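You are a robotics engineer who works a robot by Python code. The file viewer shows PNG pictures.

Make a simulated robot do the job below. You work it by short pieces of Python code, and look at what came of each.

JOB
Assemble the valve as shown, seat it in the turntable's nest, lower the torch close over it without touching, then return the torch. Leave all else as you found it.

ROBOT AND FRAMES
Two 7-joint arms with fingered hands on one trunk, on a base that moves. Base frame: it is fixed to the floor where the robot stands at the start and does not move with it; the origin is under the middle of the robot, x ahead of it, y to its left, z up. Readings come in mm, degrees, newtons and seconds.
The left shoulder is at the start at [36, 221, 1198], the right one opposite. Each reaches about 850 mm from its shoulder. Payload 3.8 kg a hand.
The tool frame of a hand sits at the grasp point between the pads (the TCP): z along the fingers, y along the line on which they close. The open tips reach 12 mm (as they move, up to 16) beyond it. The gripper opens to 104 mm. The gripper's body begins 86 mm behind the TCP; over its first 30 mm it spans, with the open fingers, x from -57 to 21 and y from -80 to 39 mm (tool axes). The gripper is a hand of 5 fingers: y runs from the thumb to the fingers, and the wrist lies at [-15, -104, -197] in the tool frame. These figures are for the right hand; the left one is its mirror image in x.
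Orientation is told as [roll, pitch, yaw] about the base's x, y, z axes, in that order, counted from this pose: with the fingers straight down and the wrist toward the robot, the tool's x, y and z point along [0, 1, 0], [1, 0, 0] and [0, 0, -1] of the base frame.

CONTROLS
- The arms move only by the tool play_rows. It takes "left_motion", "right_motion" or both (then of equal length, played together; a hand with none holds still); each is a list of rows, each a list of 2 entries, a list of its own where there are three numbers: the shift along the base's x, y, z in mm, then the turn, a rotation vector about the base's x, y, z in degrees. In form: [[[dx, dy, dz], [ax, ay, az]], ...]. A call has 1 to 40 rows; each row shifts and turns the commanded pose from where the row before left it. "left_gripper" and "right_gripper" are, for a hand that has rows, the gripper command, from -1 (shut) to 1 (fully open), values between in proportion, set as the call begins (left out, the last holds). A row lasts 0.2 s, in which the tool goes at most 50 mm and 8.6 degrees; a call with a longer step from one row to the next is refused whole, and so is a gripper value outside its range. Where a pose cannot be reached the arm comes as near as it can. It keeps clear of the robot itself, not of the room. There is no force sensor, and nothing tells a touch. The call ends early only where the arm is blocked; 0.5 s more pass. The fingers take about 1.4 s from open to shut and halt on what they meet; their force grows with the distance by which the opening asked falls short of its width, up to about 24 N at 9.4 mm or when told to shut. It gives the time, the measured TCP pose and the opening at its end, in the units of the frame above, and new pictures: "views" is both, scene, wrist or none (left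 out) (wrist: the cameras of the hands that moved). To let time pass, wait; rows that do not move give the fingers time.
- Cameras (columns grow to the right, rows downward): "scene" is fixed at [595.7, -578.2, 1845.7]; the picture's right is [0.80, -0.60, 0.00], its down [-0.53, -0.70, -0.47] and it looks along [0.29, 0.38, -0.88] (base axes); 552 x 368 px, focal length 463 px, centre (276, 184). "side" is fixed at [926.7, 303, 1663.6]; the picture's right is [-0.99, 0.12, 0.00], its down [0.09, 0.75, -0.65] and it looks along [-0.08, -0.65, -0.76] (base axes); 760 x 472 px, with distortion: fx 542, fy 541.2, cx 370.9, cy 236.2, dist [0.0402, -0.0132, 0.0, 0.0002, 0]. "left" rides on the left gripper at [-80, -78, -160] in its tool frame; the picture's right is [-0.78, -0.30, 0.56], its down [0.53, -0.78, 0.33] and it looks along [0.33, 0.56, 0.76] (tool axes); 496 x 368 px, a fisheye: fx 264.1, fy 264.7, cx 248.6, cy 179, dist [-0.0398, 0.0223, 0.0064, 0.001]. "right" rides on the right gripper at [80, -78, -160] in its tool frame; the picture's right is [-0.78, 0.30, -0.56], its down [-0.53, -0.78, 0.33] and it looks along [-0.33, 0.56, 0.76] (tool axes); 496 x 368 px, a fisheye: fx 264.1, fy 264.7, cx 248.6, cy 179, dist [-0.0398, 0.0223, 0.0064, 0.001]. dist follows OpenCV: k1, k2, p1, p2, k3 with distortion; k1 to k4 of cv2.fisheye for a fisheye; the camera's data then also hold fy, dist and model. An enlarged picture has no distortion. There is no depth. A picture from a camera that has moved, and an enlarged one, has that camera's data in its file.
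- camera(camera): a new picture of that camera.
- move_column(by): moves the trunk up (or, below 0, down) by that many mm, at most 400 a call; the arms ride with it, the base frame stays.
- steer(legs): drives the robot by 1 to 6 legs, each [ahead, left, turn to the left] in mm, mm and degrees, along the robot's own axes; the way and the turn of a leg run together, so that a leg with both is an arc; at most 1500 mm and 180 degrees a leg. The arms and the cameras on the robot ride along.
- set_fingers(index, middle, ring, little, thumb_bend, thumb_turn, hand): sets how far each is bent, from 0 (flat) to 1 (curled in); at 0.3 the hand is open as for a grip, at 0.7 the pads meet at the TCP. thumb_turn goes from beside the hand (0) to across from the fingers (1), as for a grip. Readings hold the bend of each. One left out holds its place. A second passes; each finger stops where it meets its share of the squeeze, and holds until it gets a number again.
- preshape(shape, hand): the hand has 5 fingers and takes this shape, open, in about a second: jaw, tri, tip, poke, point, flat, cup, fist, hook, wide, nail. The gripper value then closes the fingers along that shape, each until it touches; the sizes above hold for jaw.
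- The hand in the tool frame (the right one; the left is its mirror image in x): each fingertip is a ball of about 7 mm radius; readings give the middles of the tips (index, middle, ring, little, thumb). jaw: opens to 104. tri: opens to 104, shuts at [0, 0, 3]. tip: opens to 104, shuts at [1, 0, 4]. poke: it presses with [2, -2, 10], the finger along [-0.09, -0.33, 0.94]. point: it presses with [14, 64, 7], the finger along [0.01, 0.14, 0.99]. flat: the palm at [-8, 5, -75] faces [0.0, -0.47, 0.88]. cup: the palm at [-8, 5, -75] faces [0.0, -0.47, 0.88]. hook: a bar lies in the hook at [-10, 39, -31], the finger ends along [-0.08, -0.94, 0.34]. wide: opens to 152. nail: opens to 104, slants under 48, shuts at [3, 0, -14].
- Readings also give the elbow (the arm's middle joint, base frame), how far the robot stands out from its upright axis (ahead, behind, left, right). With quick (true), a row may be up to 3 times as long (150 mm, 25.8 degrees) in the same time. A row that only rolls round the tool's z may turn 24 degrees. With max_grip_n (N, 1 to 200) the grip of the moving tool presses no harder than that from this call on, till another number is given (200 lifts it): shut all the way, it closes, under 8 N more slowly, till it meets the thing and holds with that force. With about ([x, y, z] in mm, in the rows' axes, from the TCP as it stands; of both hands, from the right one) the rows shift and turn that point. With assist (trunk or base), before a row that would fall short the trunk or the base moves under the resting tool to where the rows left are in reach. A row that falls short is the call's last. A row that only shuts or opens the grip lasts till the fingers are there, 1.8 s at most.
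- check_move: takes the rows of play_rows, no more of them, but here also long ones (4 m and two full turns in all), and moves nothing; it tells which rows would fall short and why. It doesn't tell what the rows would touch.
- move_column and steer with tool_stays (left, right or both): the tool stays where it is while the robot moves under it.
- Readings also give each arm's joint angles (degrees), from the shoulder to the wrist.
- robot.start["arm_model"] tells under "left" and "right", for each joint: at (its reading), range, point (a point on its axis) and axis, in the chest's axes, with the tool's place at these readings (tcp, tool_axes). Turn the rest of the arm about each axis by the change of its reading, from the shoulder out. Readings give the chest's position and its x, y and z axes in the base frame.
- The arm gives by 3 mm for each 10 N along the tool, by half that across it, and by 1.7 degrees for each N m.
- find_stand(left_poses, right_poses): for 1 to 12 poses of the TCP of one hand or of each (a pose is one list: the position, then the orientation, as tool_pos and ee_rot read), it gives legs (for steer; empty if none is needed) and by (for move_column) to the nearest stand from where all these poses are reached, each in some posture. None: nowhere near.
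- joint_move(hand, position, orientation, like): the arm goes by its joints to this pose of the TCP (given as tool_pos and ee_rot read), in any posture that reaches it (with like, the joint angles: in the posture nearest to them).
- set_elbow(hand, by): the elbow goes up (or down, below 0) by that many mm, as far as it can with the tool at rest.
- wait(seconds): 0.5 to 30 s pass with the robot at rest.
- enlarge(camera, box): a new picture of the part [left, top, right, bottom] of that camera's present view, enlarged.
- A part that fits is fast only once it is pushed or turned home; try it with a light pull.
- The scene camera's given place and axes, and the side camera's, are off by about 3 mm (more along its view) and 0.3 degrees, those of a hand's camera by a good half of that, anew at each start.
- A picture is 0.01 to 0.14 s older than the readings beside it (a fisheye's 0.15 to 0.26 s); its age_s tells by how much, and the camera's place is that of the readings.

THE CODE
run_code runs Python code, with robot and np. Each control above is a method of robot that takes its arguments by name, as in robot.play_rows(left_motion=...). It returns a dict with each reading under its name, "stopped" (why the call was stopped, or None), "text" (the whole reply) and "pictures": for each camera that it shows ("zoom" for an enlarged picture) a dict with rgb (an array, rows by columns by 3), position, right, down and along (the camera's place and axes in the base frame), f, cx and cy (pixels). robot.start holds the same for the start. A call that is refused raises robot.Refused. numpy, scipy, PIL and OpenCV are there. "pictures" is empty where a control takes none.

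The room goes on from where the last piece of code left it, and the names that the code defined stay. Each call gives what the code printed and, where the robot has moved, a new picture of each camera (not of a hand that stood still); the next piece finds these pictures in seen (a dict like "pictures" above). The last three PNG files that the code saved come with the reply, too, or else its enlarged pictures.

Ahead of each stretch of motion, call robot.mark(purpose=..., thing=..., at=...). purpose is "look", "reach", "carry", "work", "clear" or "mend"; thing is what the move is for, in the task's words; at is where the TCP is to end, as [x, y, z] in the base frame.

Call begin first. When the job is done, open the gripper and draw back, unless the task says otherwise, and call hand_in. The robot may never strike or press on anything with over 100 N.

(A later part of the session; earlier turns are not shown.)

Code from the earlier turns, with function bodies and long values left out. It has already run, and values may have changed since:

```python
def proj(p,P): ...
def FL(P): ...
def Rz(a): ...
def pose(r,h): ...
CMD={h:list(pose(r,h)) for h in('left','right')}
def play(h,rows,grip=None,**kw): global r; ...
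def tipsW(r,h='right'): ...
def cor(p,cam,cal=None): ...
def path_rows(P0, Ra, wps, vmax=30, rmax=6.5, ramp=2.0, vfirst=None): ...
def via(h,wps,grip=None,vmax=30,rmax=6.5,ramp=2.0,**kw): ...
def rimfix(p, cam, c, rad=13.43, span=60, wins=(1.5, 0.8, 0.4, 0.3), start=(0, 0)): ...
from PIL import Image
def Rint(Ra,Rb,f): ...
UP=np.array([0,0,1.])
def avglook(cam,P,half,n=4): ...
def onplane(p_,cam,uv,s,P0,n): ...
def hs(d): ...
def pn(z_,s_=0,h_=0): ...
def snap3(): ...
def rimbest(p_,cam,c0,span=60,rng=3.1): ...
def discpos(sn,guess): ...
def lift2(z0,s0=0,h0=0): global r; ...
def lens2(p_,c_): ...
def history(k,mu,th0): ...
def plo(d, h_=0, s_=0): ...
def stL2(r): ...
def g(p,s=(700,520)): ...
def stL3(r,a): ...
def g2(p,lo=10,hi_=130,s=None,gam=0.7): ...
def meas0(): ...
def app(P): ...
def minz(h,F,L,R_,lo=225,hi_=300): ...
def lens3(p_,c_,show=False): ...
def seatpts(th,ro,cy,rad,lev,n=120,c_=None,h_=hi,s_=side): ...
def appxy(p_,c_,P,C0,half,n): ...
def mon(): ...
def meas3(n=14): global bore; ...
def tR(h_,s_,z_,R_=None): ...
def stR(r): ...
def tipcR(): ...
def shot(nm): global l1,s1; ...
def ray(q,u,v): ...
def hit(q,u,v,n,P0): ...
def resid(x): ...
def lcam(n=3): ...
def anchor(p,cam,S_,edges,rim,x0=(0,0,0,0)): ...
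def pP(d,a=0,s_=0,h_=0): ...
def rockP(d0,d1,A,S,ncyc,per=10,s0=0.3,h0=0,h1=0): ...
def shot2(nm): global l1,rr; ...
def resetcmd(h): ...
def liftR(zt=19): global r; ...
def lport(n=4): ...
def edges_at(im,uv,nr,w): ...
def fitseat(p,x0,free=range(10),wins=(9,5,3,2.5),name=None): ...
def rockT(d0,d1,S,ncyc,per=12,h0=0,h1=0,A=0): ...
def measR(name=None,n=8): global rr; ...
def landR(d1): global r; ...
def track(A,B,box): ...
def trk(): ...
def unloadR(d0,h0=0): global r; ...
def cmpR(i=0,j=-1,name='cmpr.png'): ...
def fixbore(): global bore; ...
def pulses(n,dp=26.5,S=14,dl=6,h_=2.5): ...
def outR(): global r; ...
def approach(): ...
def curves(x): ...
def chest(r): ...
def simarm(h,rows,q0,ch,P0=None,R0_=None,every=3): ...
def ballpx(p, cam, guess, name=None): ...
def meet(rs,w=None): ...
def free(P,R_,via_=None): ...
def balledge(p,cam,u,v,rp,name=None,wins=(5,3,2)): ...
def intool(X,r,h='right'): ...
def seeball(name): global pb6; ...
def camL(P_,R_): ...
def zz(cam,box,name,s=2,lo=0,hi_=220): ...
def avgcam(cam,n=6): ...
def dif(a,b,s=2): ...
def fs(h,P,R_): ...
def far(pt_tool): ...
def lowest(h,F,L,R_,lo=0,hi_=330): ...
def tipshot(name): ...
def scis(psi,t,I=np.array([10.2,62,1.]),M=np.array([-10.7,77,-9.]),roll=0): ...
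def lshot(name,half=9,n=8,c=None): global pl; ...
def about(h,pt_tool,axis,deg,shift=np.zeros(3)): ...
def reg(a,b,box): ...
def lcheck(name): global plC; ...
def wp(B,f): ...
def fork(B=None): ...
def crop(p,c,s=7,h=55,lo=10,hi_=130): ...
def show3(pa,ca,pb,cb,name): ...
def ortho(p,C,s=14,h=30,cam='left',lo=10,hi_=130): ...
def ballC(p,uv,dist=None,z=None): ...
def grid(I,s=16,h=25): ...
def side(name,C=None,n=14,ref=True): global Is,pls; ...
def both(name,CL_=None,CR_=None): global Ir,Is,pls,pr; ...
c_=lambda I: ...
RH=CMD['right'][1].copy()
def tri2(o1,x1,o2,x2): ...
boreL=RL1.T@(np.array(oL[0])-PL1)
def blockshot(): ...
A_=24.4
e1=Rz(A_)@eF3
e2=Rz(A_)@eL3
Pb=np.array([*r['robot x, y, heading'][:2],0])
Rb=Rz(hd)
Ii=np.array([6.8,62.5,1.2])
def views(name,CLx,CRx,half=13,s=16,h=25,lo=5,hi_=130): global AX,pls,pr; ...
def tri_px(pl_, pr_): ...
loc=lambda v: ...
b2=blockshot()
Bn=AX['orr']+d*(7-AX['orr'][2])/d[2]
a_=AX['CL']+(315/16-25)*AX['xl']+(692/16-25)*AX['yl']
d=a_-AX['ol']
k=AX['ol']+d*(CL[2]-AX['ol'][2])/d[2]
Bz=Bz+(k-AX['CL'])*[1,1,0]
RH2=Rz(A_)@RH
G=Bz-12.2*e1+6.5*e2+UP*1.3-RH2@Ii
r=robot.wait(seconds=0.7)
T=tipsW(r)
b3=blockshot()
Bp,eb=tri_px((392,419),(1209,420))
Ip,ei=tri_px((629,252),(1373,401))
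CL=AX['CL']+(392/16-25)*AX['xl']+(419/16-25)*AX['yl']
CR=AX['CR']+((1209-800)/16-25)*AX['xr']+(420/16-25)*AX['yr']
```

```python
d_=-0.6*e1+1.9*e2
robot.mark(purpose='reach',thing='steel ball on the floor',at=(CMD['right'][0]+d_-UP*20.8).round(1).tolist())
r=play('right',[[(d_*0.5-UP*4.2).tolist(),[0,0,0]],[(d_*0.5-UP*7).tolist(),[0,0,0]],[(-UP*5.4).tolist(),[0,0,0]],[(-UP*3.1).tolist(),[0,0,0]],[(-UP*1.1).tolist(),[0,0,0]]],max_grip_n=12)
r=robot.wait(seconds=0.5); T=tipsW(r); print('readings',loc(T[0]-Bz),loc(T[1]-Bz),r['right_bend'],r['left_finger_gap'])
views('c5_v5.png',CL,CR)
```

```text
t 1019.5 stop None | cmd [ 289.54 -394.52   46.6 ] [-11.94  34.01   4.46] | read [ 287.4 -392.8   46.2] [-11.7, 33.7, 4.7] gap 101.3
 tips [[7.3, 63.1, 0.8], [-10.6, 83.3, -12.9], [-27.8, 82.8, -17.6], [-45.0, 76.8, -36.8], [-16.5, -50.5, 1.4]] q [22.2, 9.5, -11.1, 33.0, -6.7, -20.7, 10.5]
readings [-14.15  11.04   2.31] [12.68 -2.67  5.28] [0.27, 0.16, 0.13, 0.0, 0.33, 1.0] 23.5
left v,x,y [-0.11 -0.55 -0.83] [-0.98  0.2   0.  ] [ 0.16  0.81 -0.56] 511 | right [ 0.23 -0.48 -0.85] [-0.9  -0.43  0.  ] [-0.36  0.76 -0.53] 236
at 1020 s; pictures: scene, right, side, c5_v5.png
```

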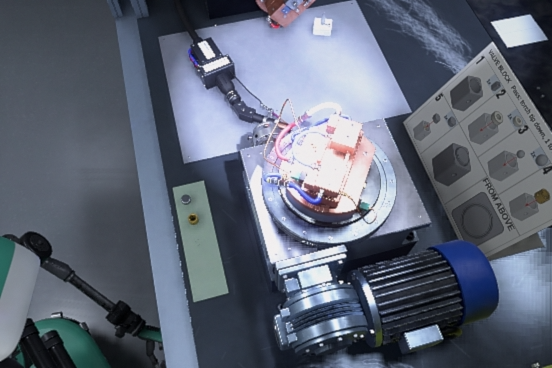

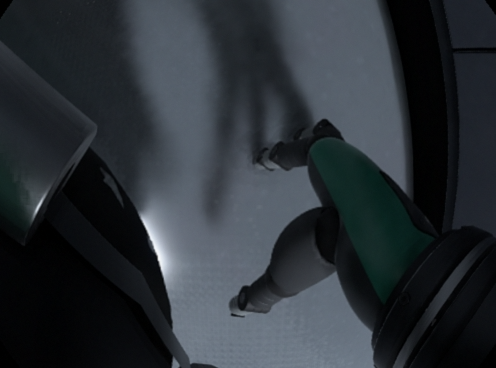

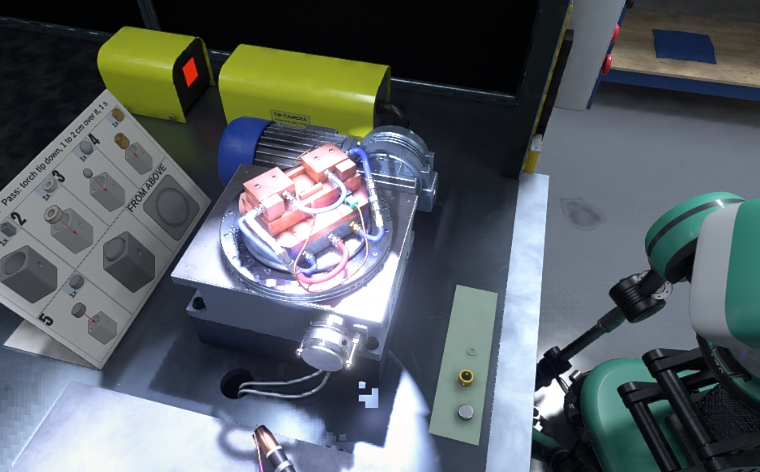

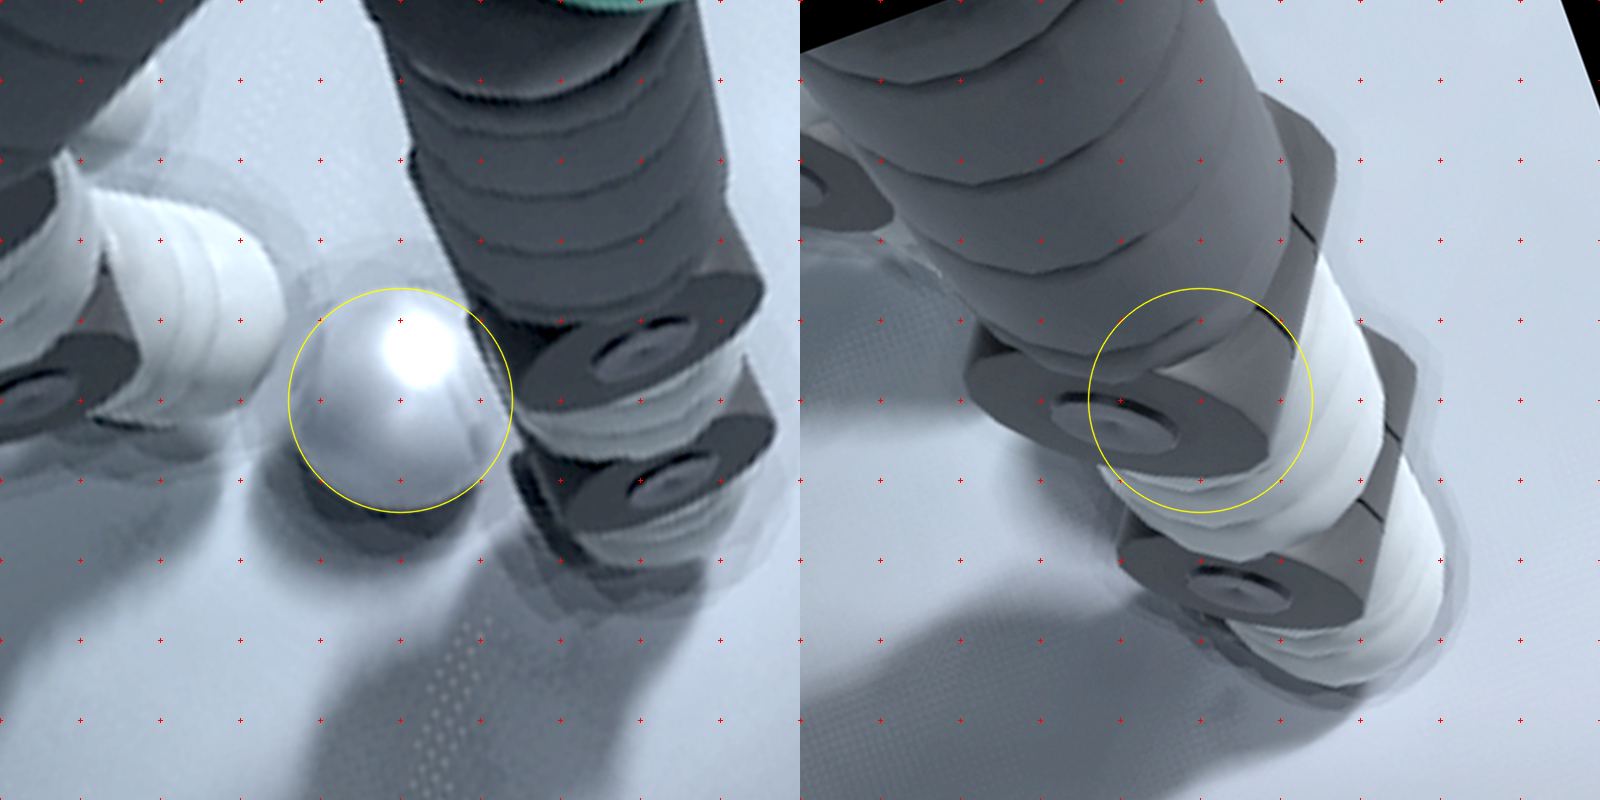

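```python
r=play('right',[[(-UP*0.7-0.1*e2).tolist(),[0,0,0]]])
r=robot.set_fingers(hand='right',middle=0.32); print(r['right_bend'],r['right_fingertips'][:2],r['right_tool_pos'],r['right_ee_rot'])
views('c5_v6.png',CL,CR)
```

```text
t 1020.3 stop None | cmd [ 289.54 -394.62   45.9 ] [-11.94  34.01   4.46] | read [ 286.9 -393.1   45.8] [-11.7, 33.8, 4.6] gap 103.8
 tips [[7.3, 63.1, 0.8], [-10.6, 83.3, -12.9], [-27.8, 82.8, -17.6], [-45.0, 76.8, -36.8], [-16.6, -54.6, 0.4]] q [22.4, 9.4, -11.1, 32.6, -6.8, -20.5, 10.6]
[0.28, 0.19, 0.13, 0.0, 0.33, 1.0] [[7.4, 61.6, 1.8], [-12.2, 79.4, -5.1]] [287.8, -393.0, 45.9] [-11.7, 33.4, 4.6]
left v,x,y [-0.11 -0.55 -0.83] [-0.98  0.2   0.  ] [ 0.16  0.81 -0.56] 511 | right [ 0.23 -0.48 -0.85] [-0.9  -0.44  0.  ] [-0.37  0.76 -0.53] 236
at 1022 s; pictures: scene, right, side, c5_v6.png
```

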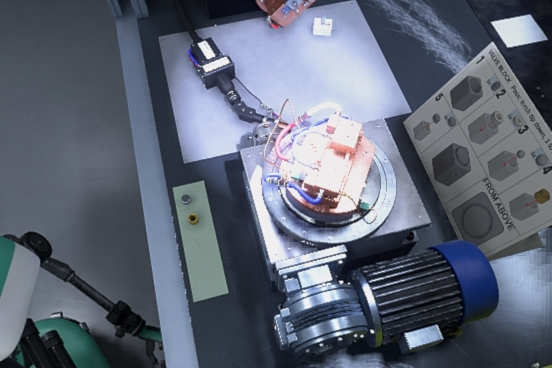

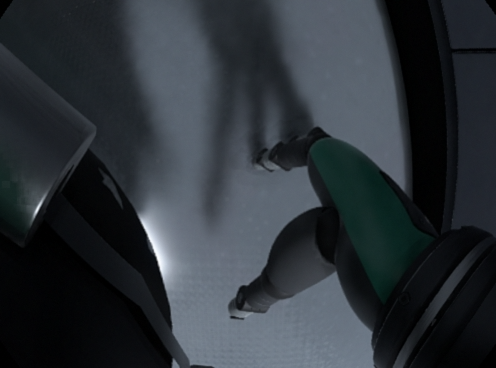

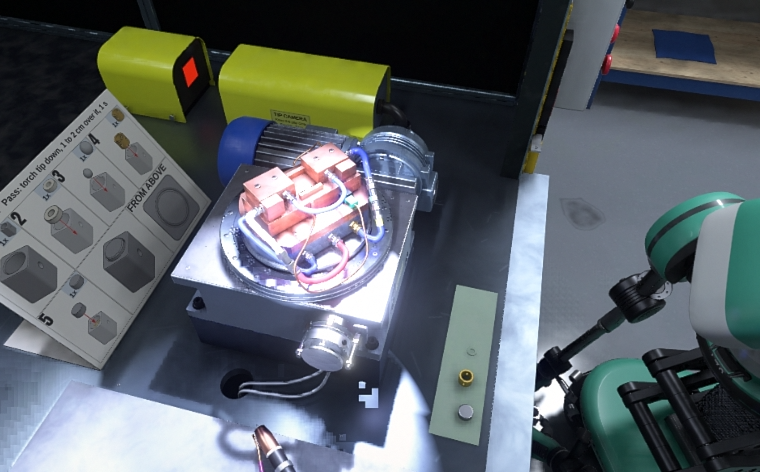

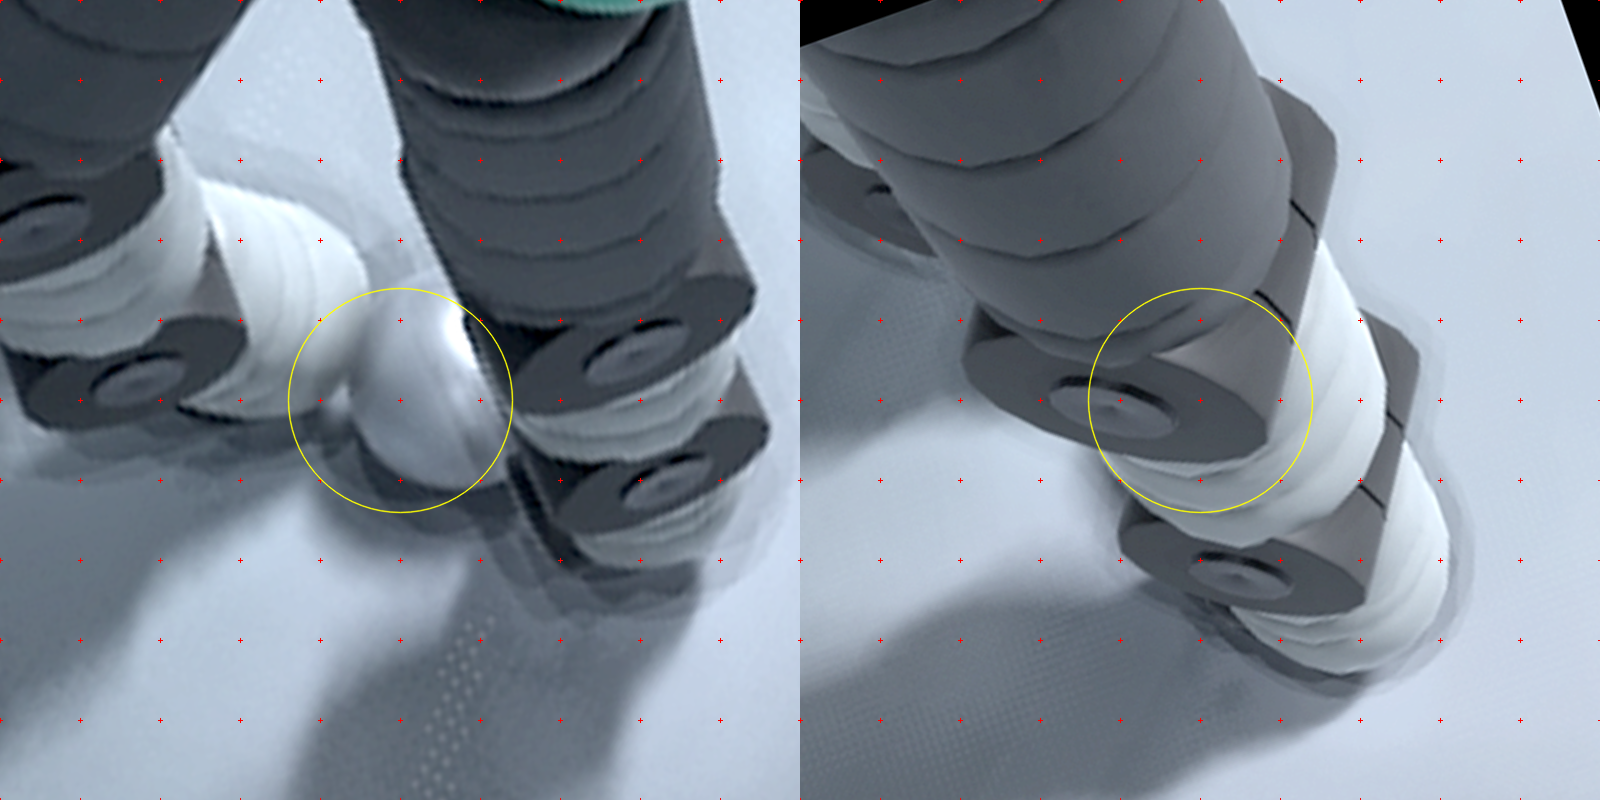

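```python
PLn,RLn=pose(r,'left'); mouth=PLn+RLn@boreL
p1=avglook('left',mouth,30,4); oL=rimfix(p1,'left',mouth,wins=(2,1.2,0.8,0.4)); print(mouth,oL)
T=np.array(r['right_fingertips']); BT=np.array([-2.4,71.0,-1.7])+RH2.T@(-1.1*e1-1.5*e2-1.5*UP); print(BT)
RH3=Rz(42)@RH2; Bh=mouth+UP*19; B0=CMD['right'][0]+RH2@BT; Rm=Rint(RH2,RH3,0.4)
wps=[(CMD['right'][0]+UP*55+e1*5,RH2),(B0+Rb@[48,28,0]+UP*205-Rm@BT,Rm),(Bh+Rb@[-10,-48,9]-RH3@BT,RH3),(Bh-RH3@BT,RH3)]
rows2=path_rows(*CMD['right'],wps,26,6,4)
t_=robot.check_move(right_motion=rows2)['text'].split('\n')[0]; print(len(rows2),t_,[round(float(np.linalg.norm(a)),1) for a,b in rows2])
if 'every row' in t_:
    robot.mark(purpose='carry',thing='steel ball',at=wps[-1][0].round(1).tolist())
    r=play('right',rows2); print(r['right_bend'],r['left_tool_pos'])
    pA=avglook('left',mouth+UP*10,42,4); pB=avglook('right',mouth+UP*10,42,4)
    Image.fromarray(np.hstack([g2(pA,0,150,2),g2(pB,0,150,2)])).save('c5_ho1.png')
```

```text
[ 434.91 -221.65  292.44] (array([ 434.08, -220.91,  292.44]), np.float64(0.1102989737452924))
[-3.44 70.88  0.45]
20 every row is in reach [3.1, 9.4, 15.7, 21.8, 24.8, 25.4, 25.6, 25.6, 25.2, 24.4, 24.1, 28.3, 30.1, 28.7, 24.5, 19.5, 19.2, 16.7, 10.7, 3.7]
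t 1026.1 stop None | cmd [ 391.83 -261.98  350.86] [-11.94  34.01  46.46] | read [ 389.7 -261.1  350. ] [-12.0, 33.7, 46.4] gap 102.4
 tips [[5.8, 60.4, 2.1], [-10.6, 75.7, -2.2], [-27.8, 82.8, -17.6], [-45.0, 76.8, -36.8], [-16.2, -53.8, 0.8]] q [5.9, 26.2, -28.4, 122.0, -0.4, -82.4, -12.9]
[0.28, 0.2, 0.13, 0.0, 0.33, 1.0] [436.3, -219.6, 273.3]
at 1026 s; pictures: scene, right, side, c5_ho1.png
```

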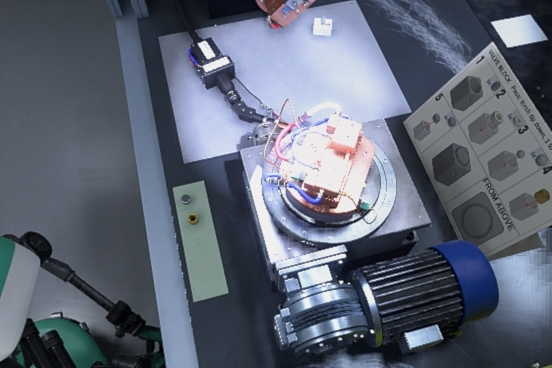

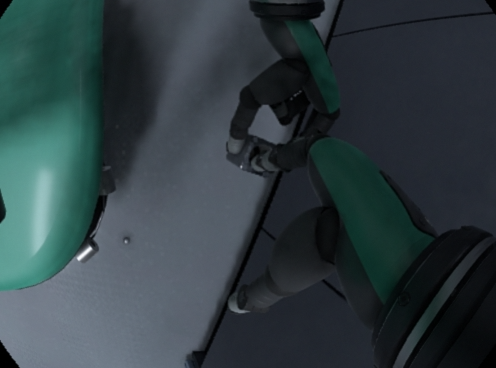

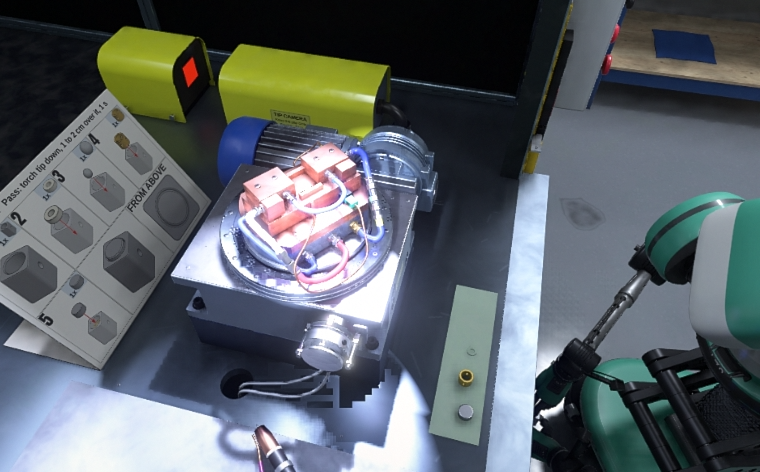

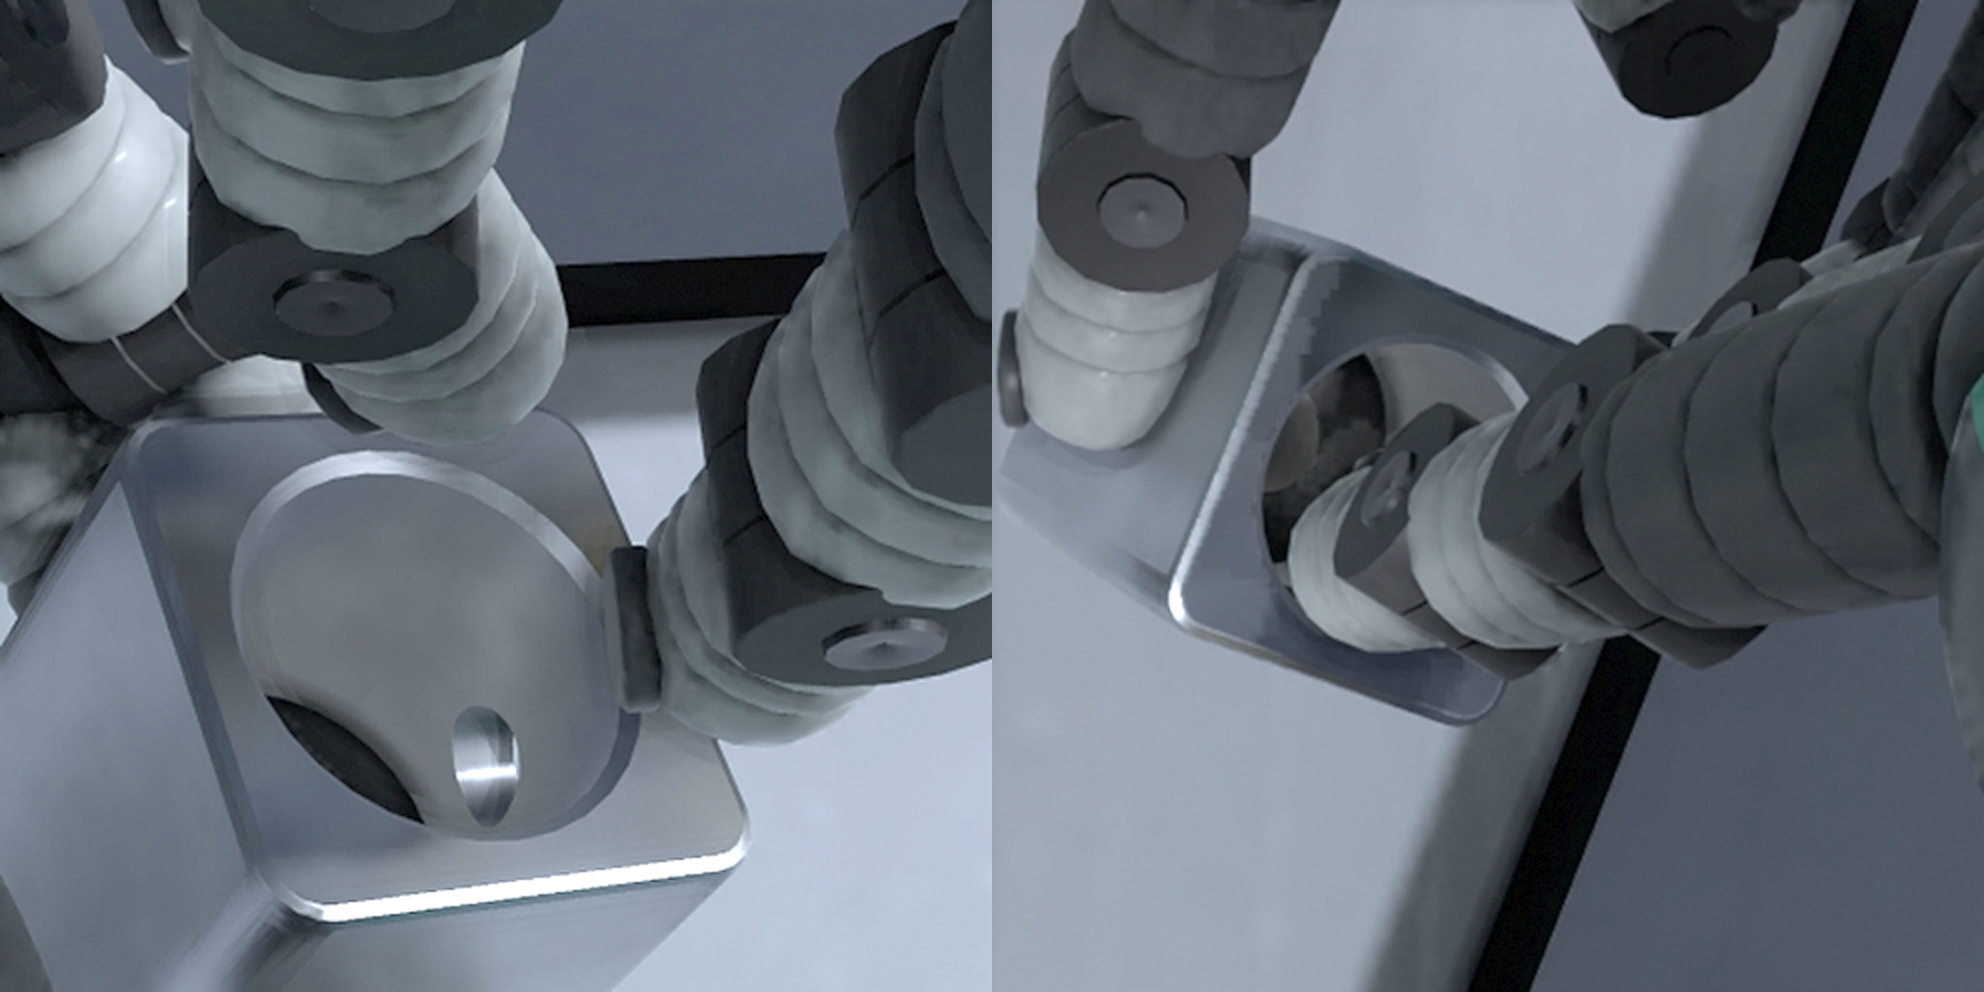

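```python
za=robot.enlarge(camera='right',box=[115,228,139,252])['pictures']['zoom']
zb=avglook('left',Bz,16,4)
Image.fromarray(np.hstack([g2(za,0,130,2),g2(zb,0,130,2)])).save('c5_lost2.png'); print(proj(cor(za,'right'),Bz),proj(cor(zb,'left'),Bz))
```

```text
[[539.35  67.24]] [[245.57 243.6 ]]
at 1026 s; pictures: c5_lost2.png
```

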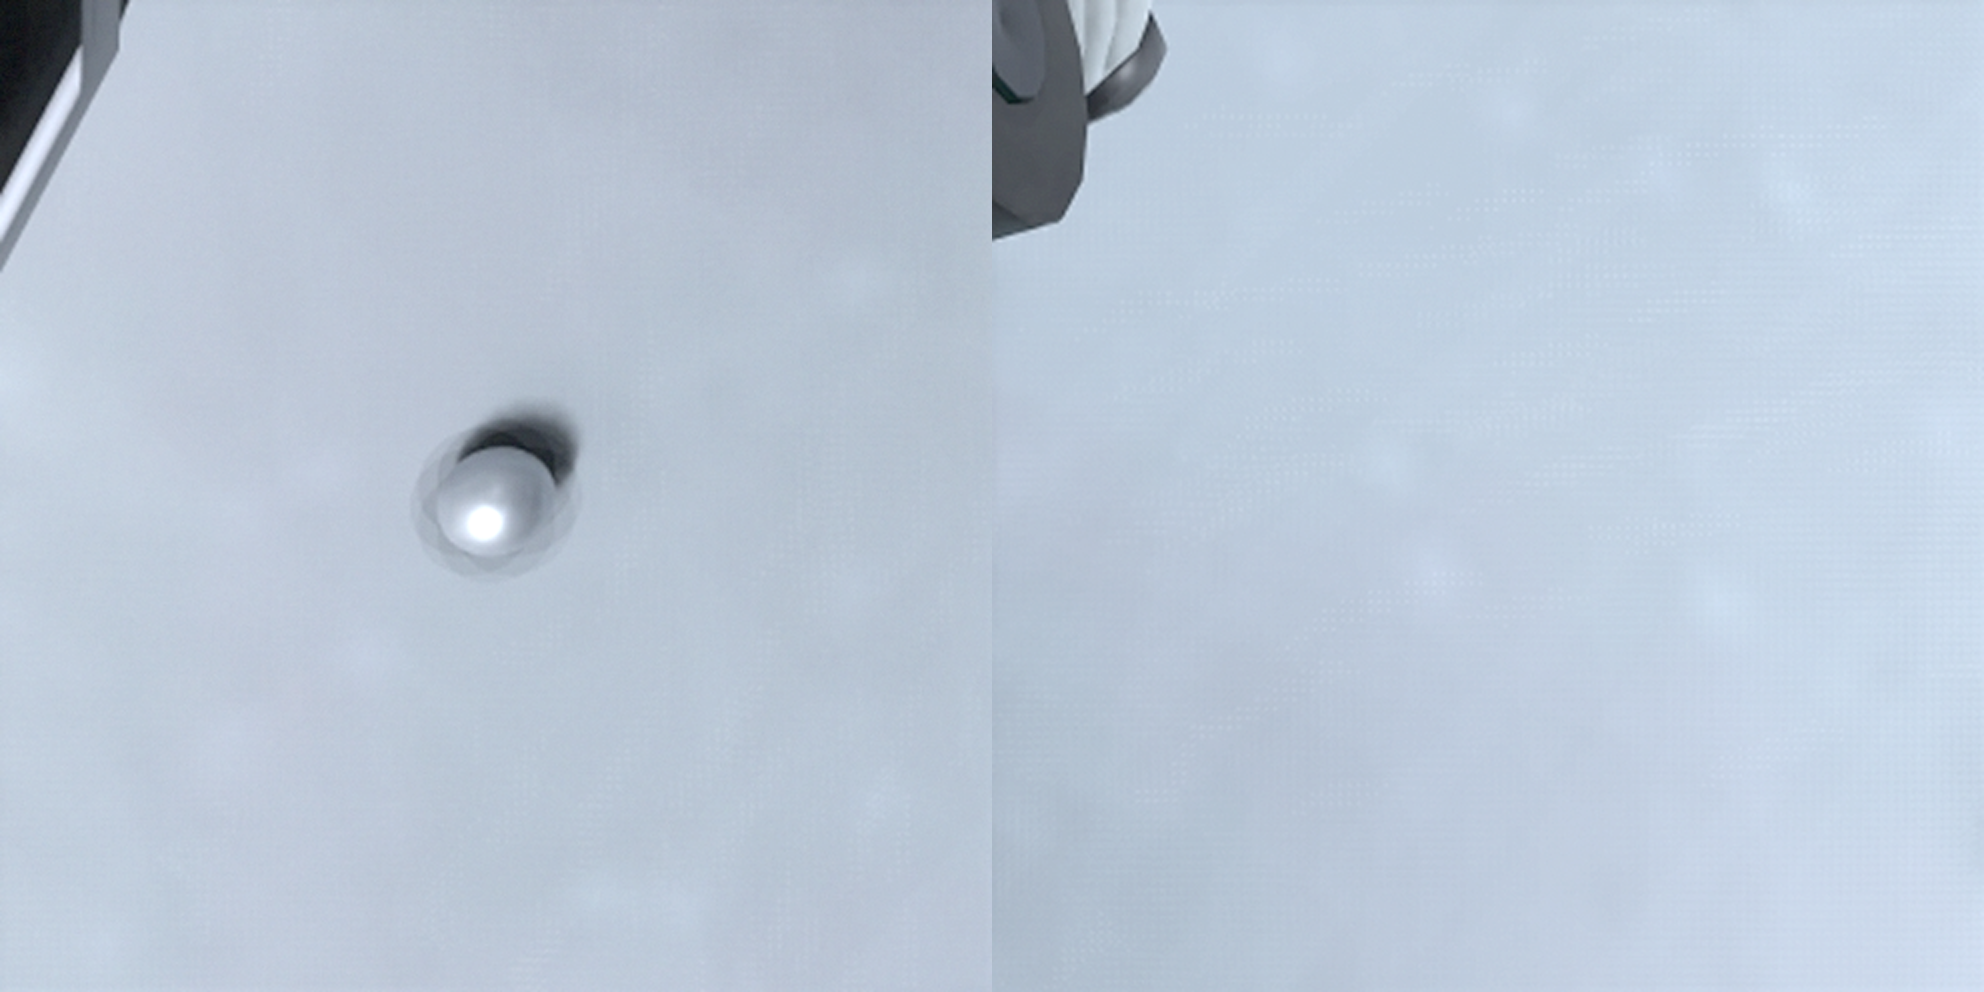

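```python
Bn=hit(cor(za,'right'),248.3,250.3,UP,np.array([0,0,7.])); print(Bn,FL(Bn),'moved',loc(Bn-Bz),'rel',Rb.T@(Bn-Pb))
zb=avglook('left',Bn,16,4); Image.fromarray(g2(zb,0,130,2)).save('c5_lost3.png'); print(proj(cor(zb,'left'),Bn))
```

```text
[ 276.35 -431.17    7.  ] [ 417.54 -296.54    7.  ] moved [-77.65 -35.83   0.  ] rel [ 207.1  -343.07    7.  ]
[[239.86 241.85]]
at 1026 s; pictures: c5_lost3.png
```

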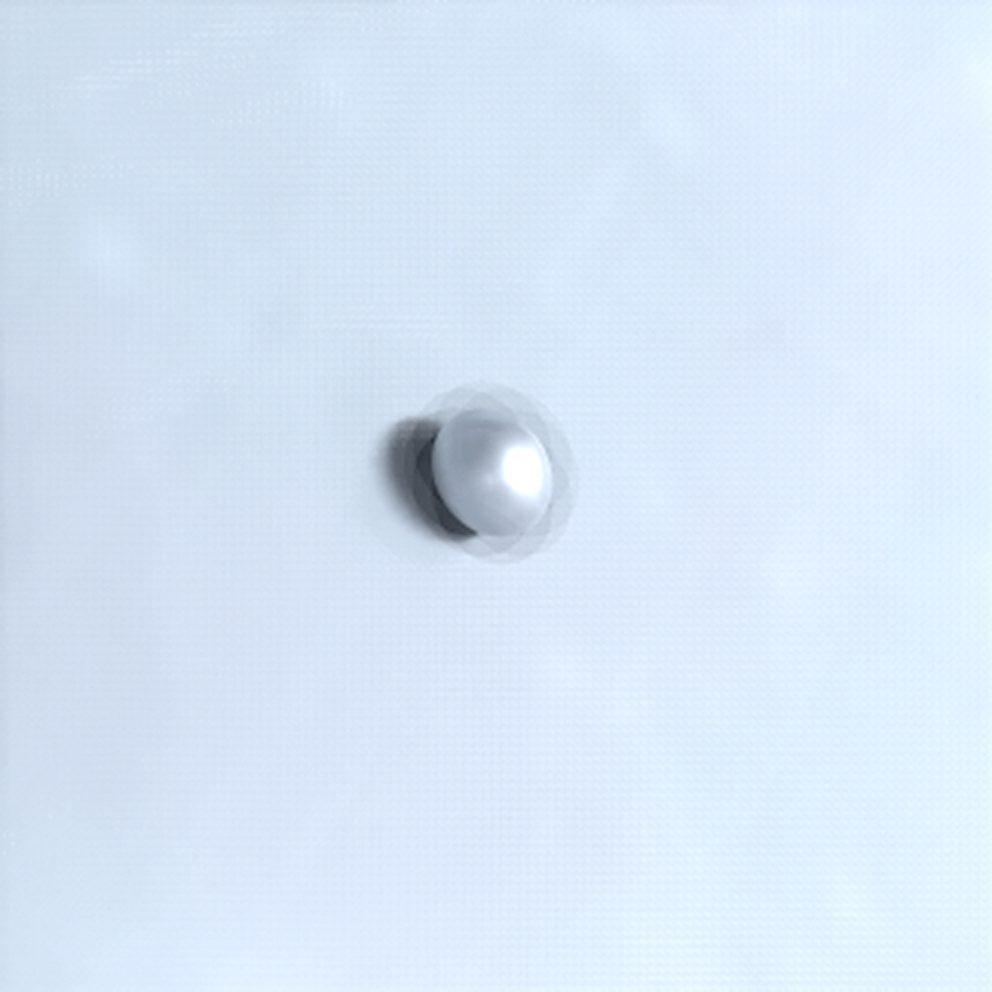

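```python
Bz=Bn.copy(); rel=Rb.T@(Bz-Pb)
robot.mark(purpose='mend',thing='steel ball on the floor',at=(Bz-RH2@BT+UP*22).round(1).tolist())
r=robot.steer(legs=[[float(rel[0]-280),float(rel[1]+326),0]]); print(r['stopped'],r['robot x, y, heading'],r['left_finger_gap'])
resetcmd('left'); resetcmd('right'); Pb=np.array([*r['robot x, y, heading'][:2],0]); hd=r['robot x, y, heading'][2]; Rb=Rz(hd); print(Rb.T@(Bz-Pb))
za=avglook('right',Bz,10,4); Image.fromarray(g2(za,0,130,2)).save('c5_f2.png'); print(proj(cor(za,'right'),Bz))
```

```text
None [-23.0, -115.8, 3.1] 23.4
[ 281.86 -331.09    7.  ]
[[264.84 256.72]]
at 1027 s; pictures: scene, right, left, side, c5_f2.png
```

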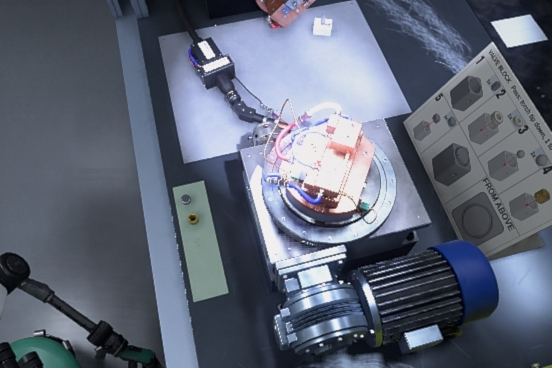

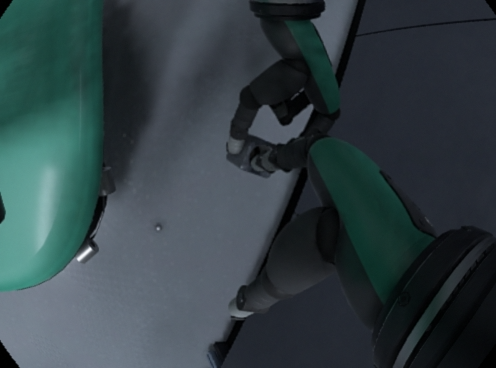

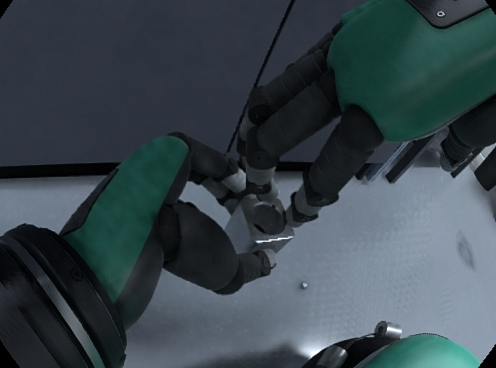

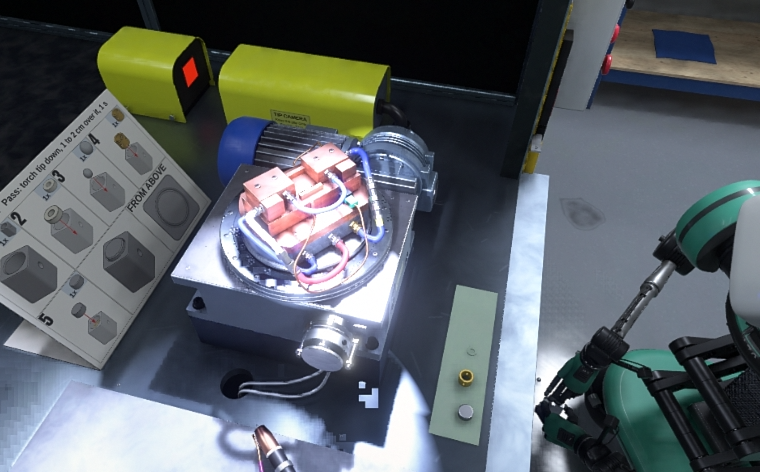

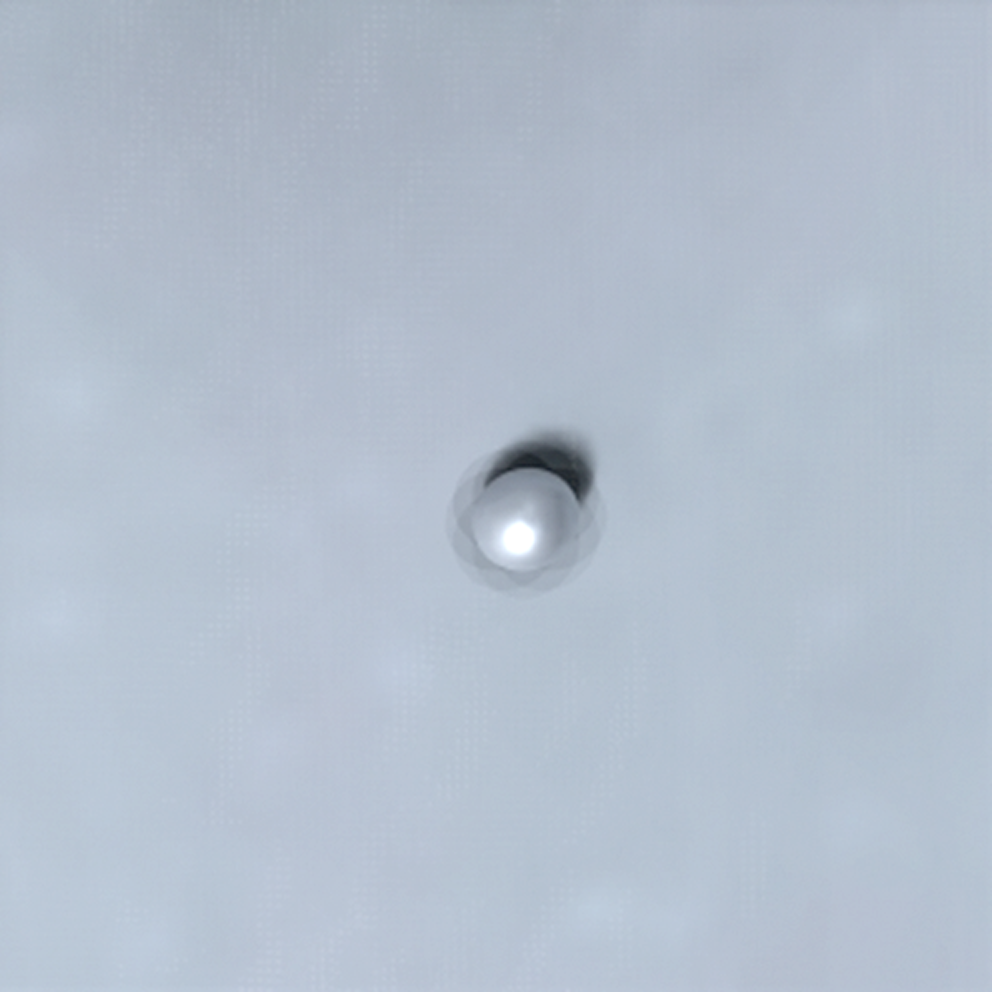

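```python
Bz=hit(cor(za,'right'),263,259.7,UP,np.array([0,0,7.])); print(Bz)
A_=hd+21.4-0.1; RH2=Rz(A_)@RH; RH3=Rz(42)@RH2; Rm=Rint(RH2,RH3,0.4); CMD['right'][1]=CMD['right'][1]
G=Bz-13.0*e1+7.5*e2+UP*1.3-RH2@Ii; Bh=CMD['right'][0]+CMD['right'][1]@BT
wps=[(Bh+Rb@[-10,-48,9]-RH3@BT,RH3),(Bz+Rb@[48,28,0]+UP*205-Rm@BT,Rm),(G+UP*70+e1*4,RH2),(G+UP*22,RH2)]
robot.mark(purpose='mend',thing='steel ball on the floor',at=G.round(1).tolist())
r=via('right',wps,vmax=32,rmax=7,ramp=3,max_grip_n=24)
r=robot.preshape(shape='wide',hand='right')
r=robot.set_fingers(hand='right',index=0.27,thumb_bend=0.35)
r=robot.wait(seconds=0.7); T=tipsW(r); print('readings',loc(T[0]-Bz),loc(T[1]-Bz),r['right_bend'],r['right_fingertips'][:2],r['left_finger_gap'])
views('c5_v7.png',Bz,Bz)
b4=blockshot(); Image.fromarray(np.hstack([g2(b3,0,200,2,0.8),g2(b4,0,200,2,0.8)])).save('c5_g7.png')
```

```text
[ 275.81 -431.97    7.  ]
t 1031.2 stop None | cmd [ 212.78 -435.33   67.4 ] [-11.94  34.01   4.46] | read [ 211.4 -435.7   65.9] [-11.9, 34.0, 4.5] gap 99.4
 tips [[5.8, 60.4, 2.1], [-10.6, 75.7, -2.2], [-27.8, 82.8, -17.6], [-45.0, 76.8, -36.8], [-16.1, -51.9, 0.9]] q [15.1, 13.1, -10.2, 46.2, -0.9, -26.6, 6.3]
readings [-13.68   7.66  21.59] [13.07 -6.9  24.76] [0.27, 0.16, 0.13, 0.0, 0.33, 1.0] [[7.4, 63.2, 1.1], [-11.3, 83.2, -12.6]] 23.4
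left v,x,y [-0.11 -0.57 -0.81] [-0.98  0.19  0.  ] [ 0.16  0.79 -0.59] 521 | right [ 0.22 -0.45 -0.87] [-0.9  -0.44  0.  ] [-0.38  0.78 -0.5 ] 252
at 1034 s; pictures: scene, right, side, c5_v7.png, c5_g7.png
```

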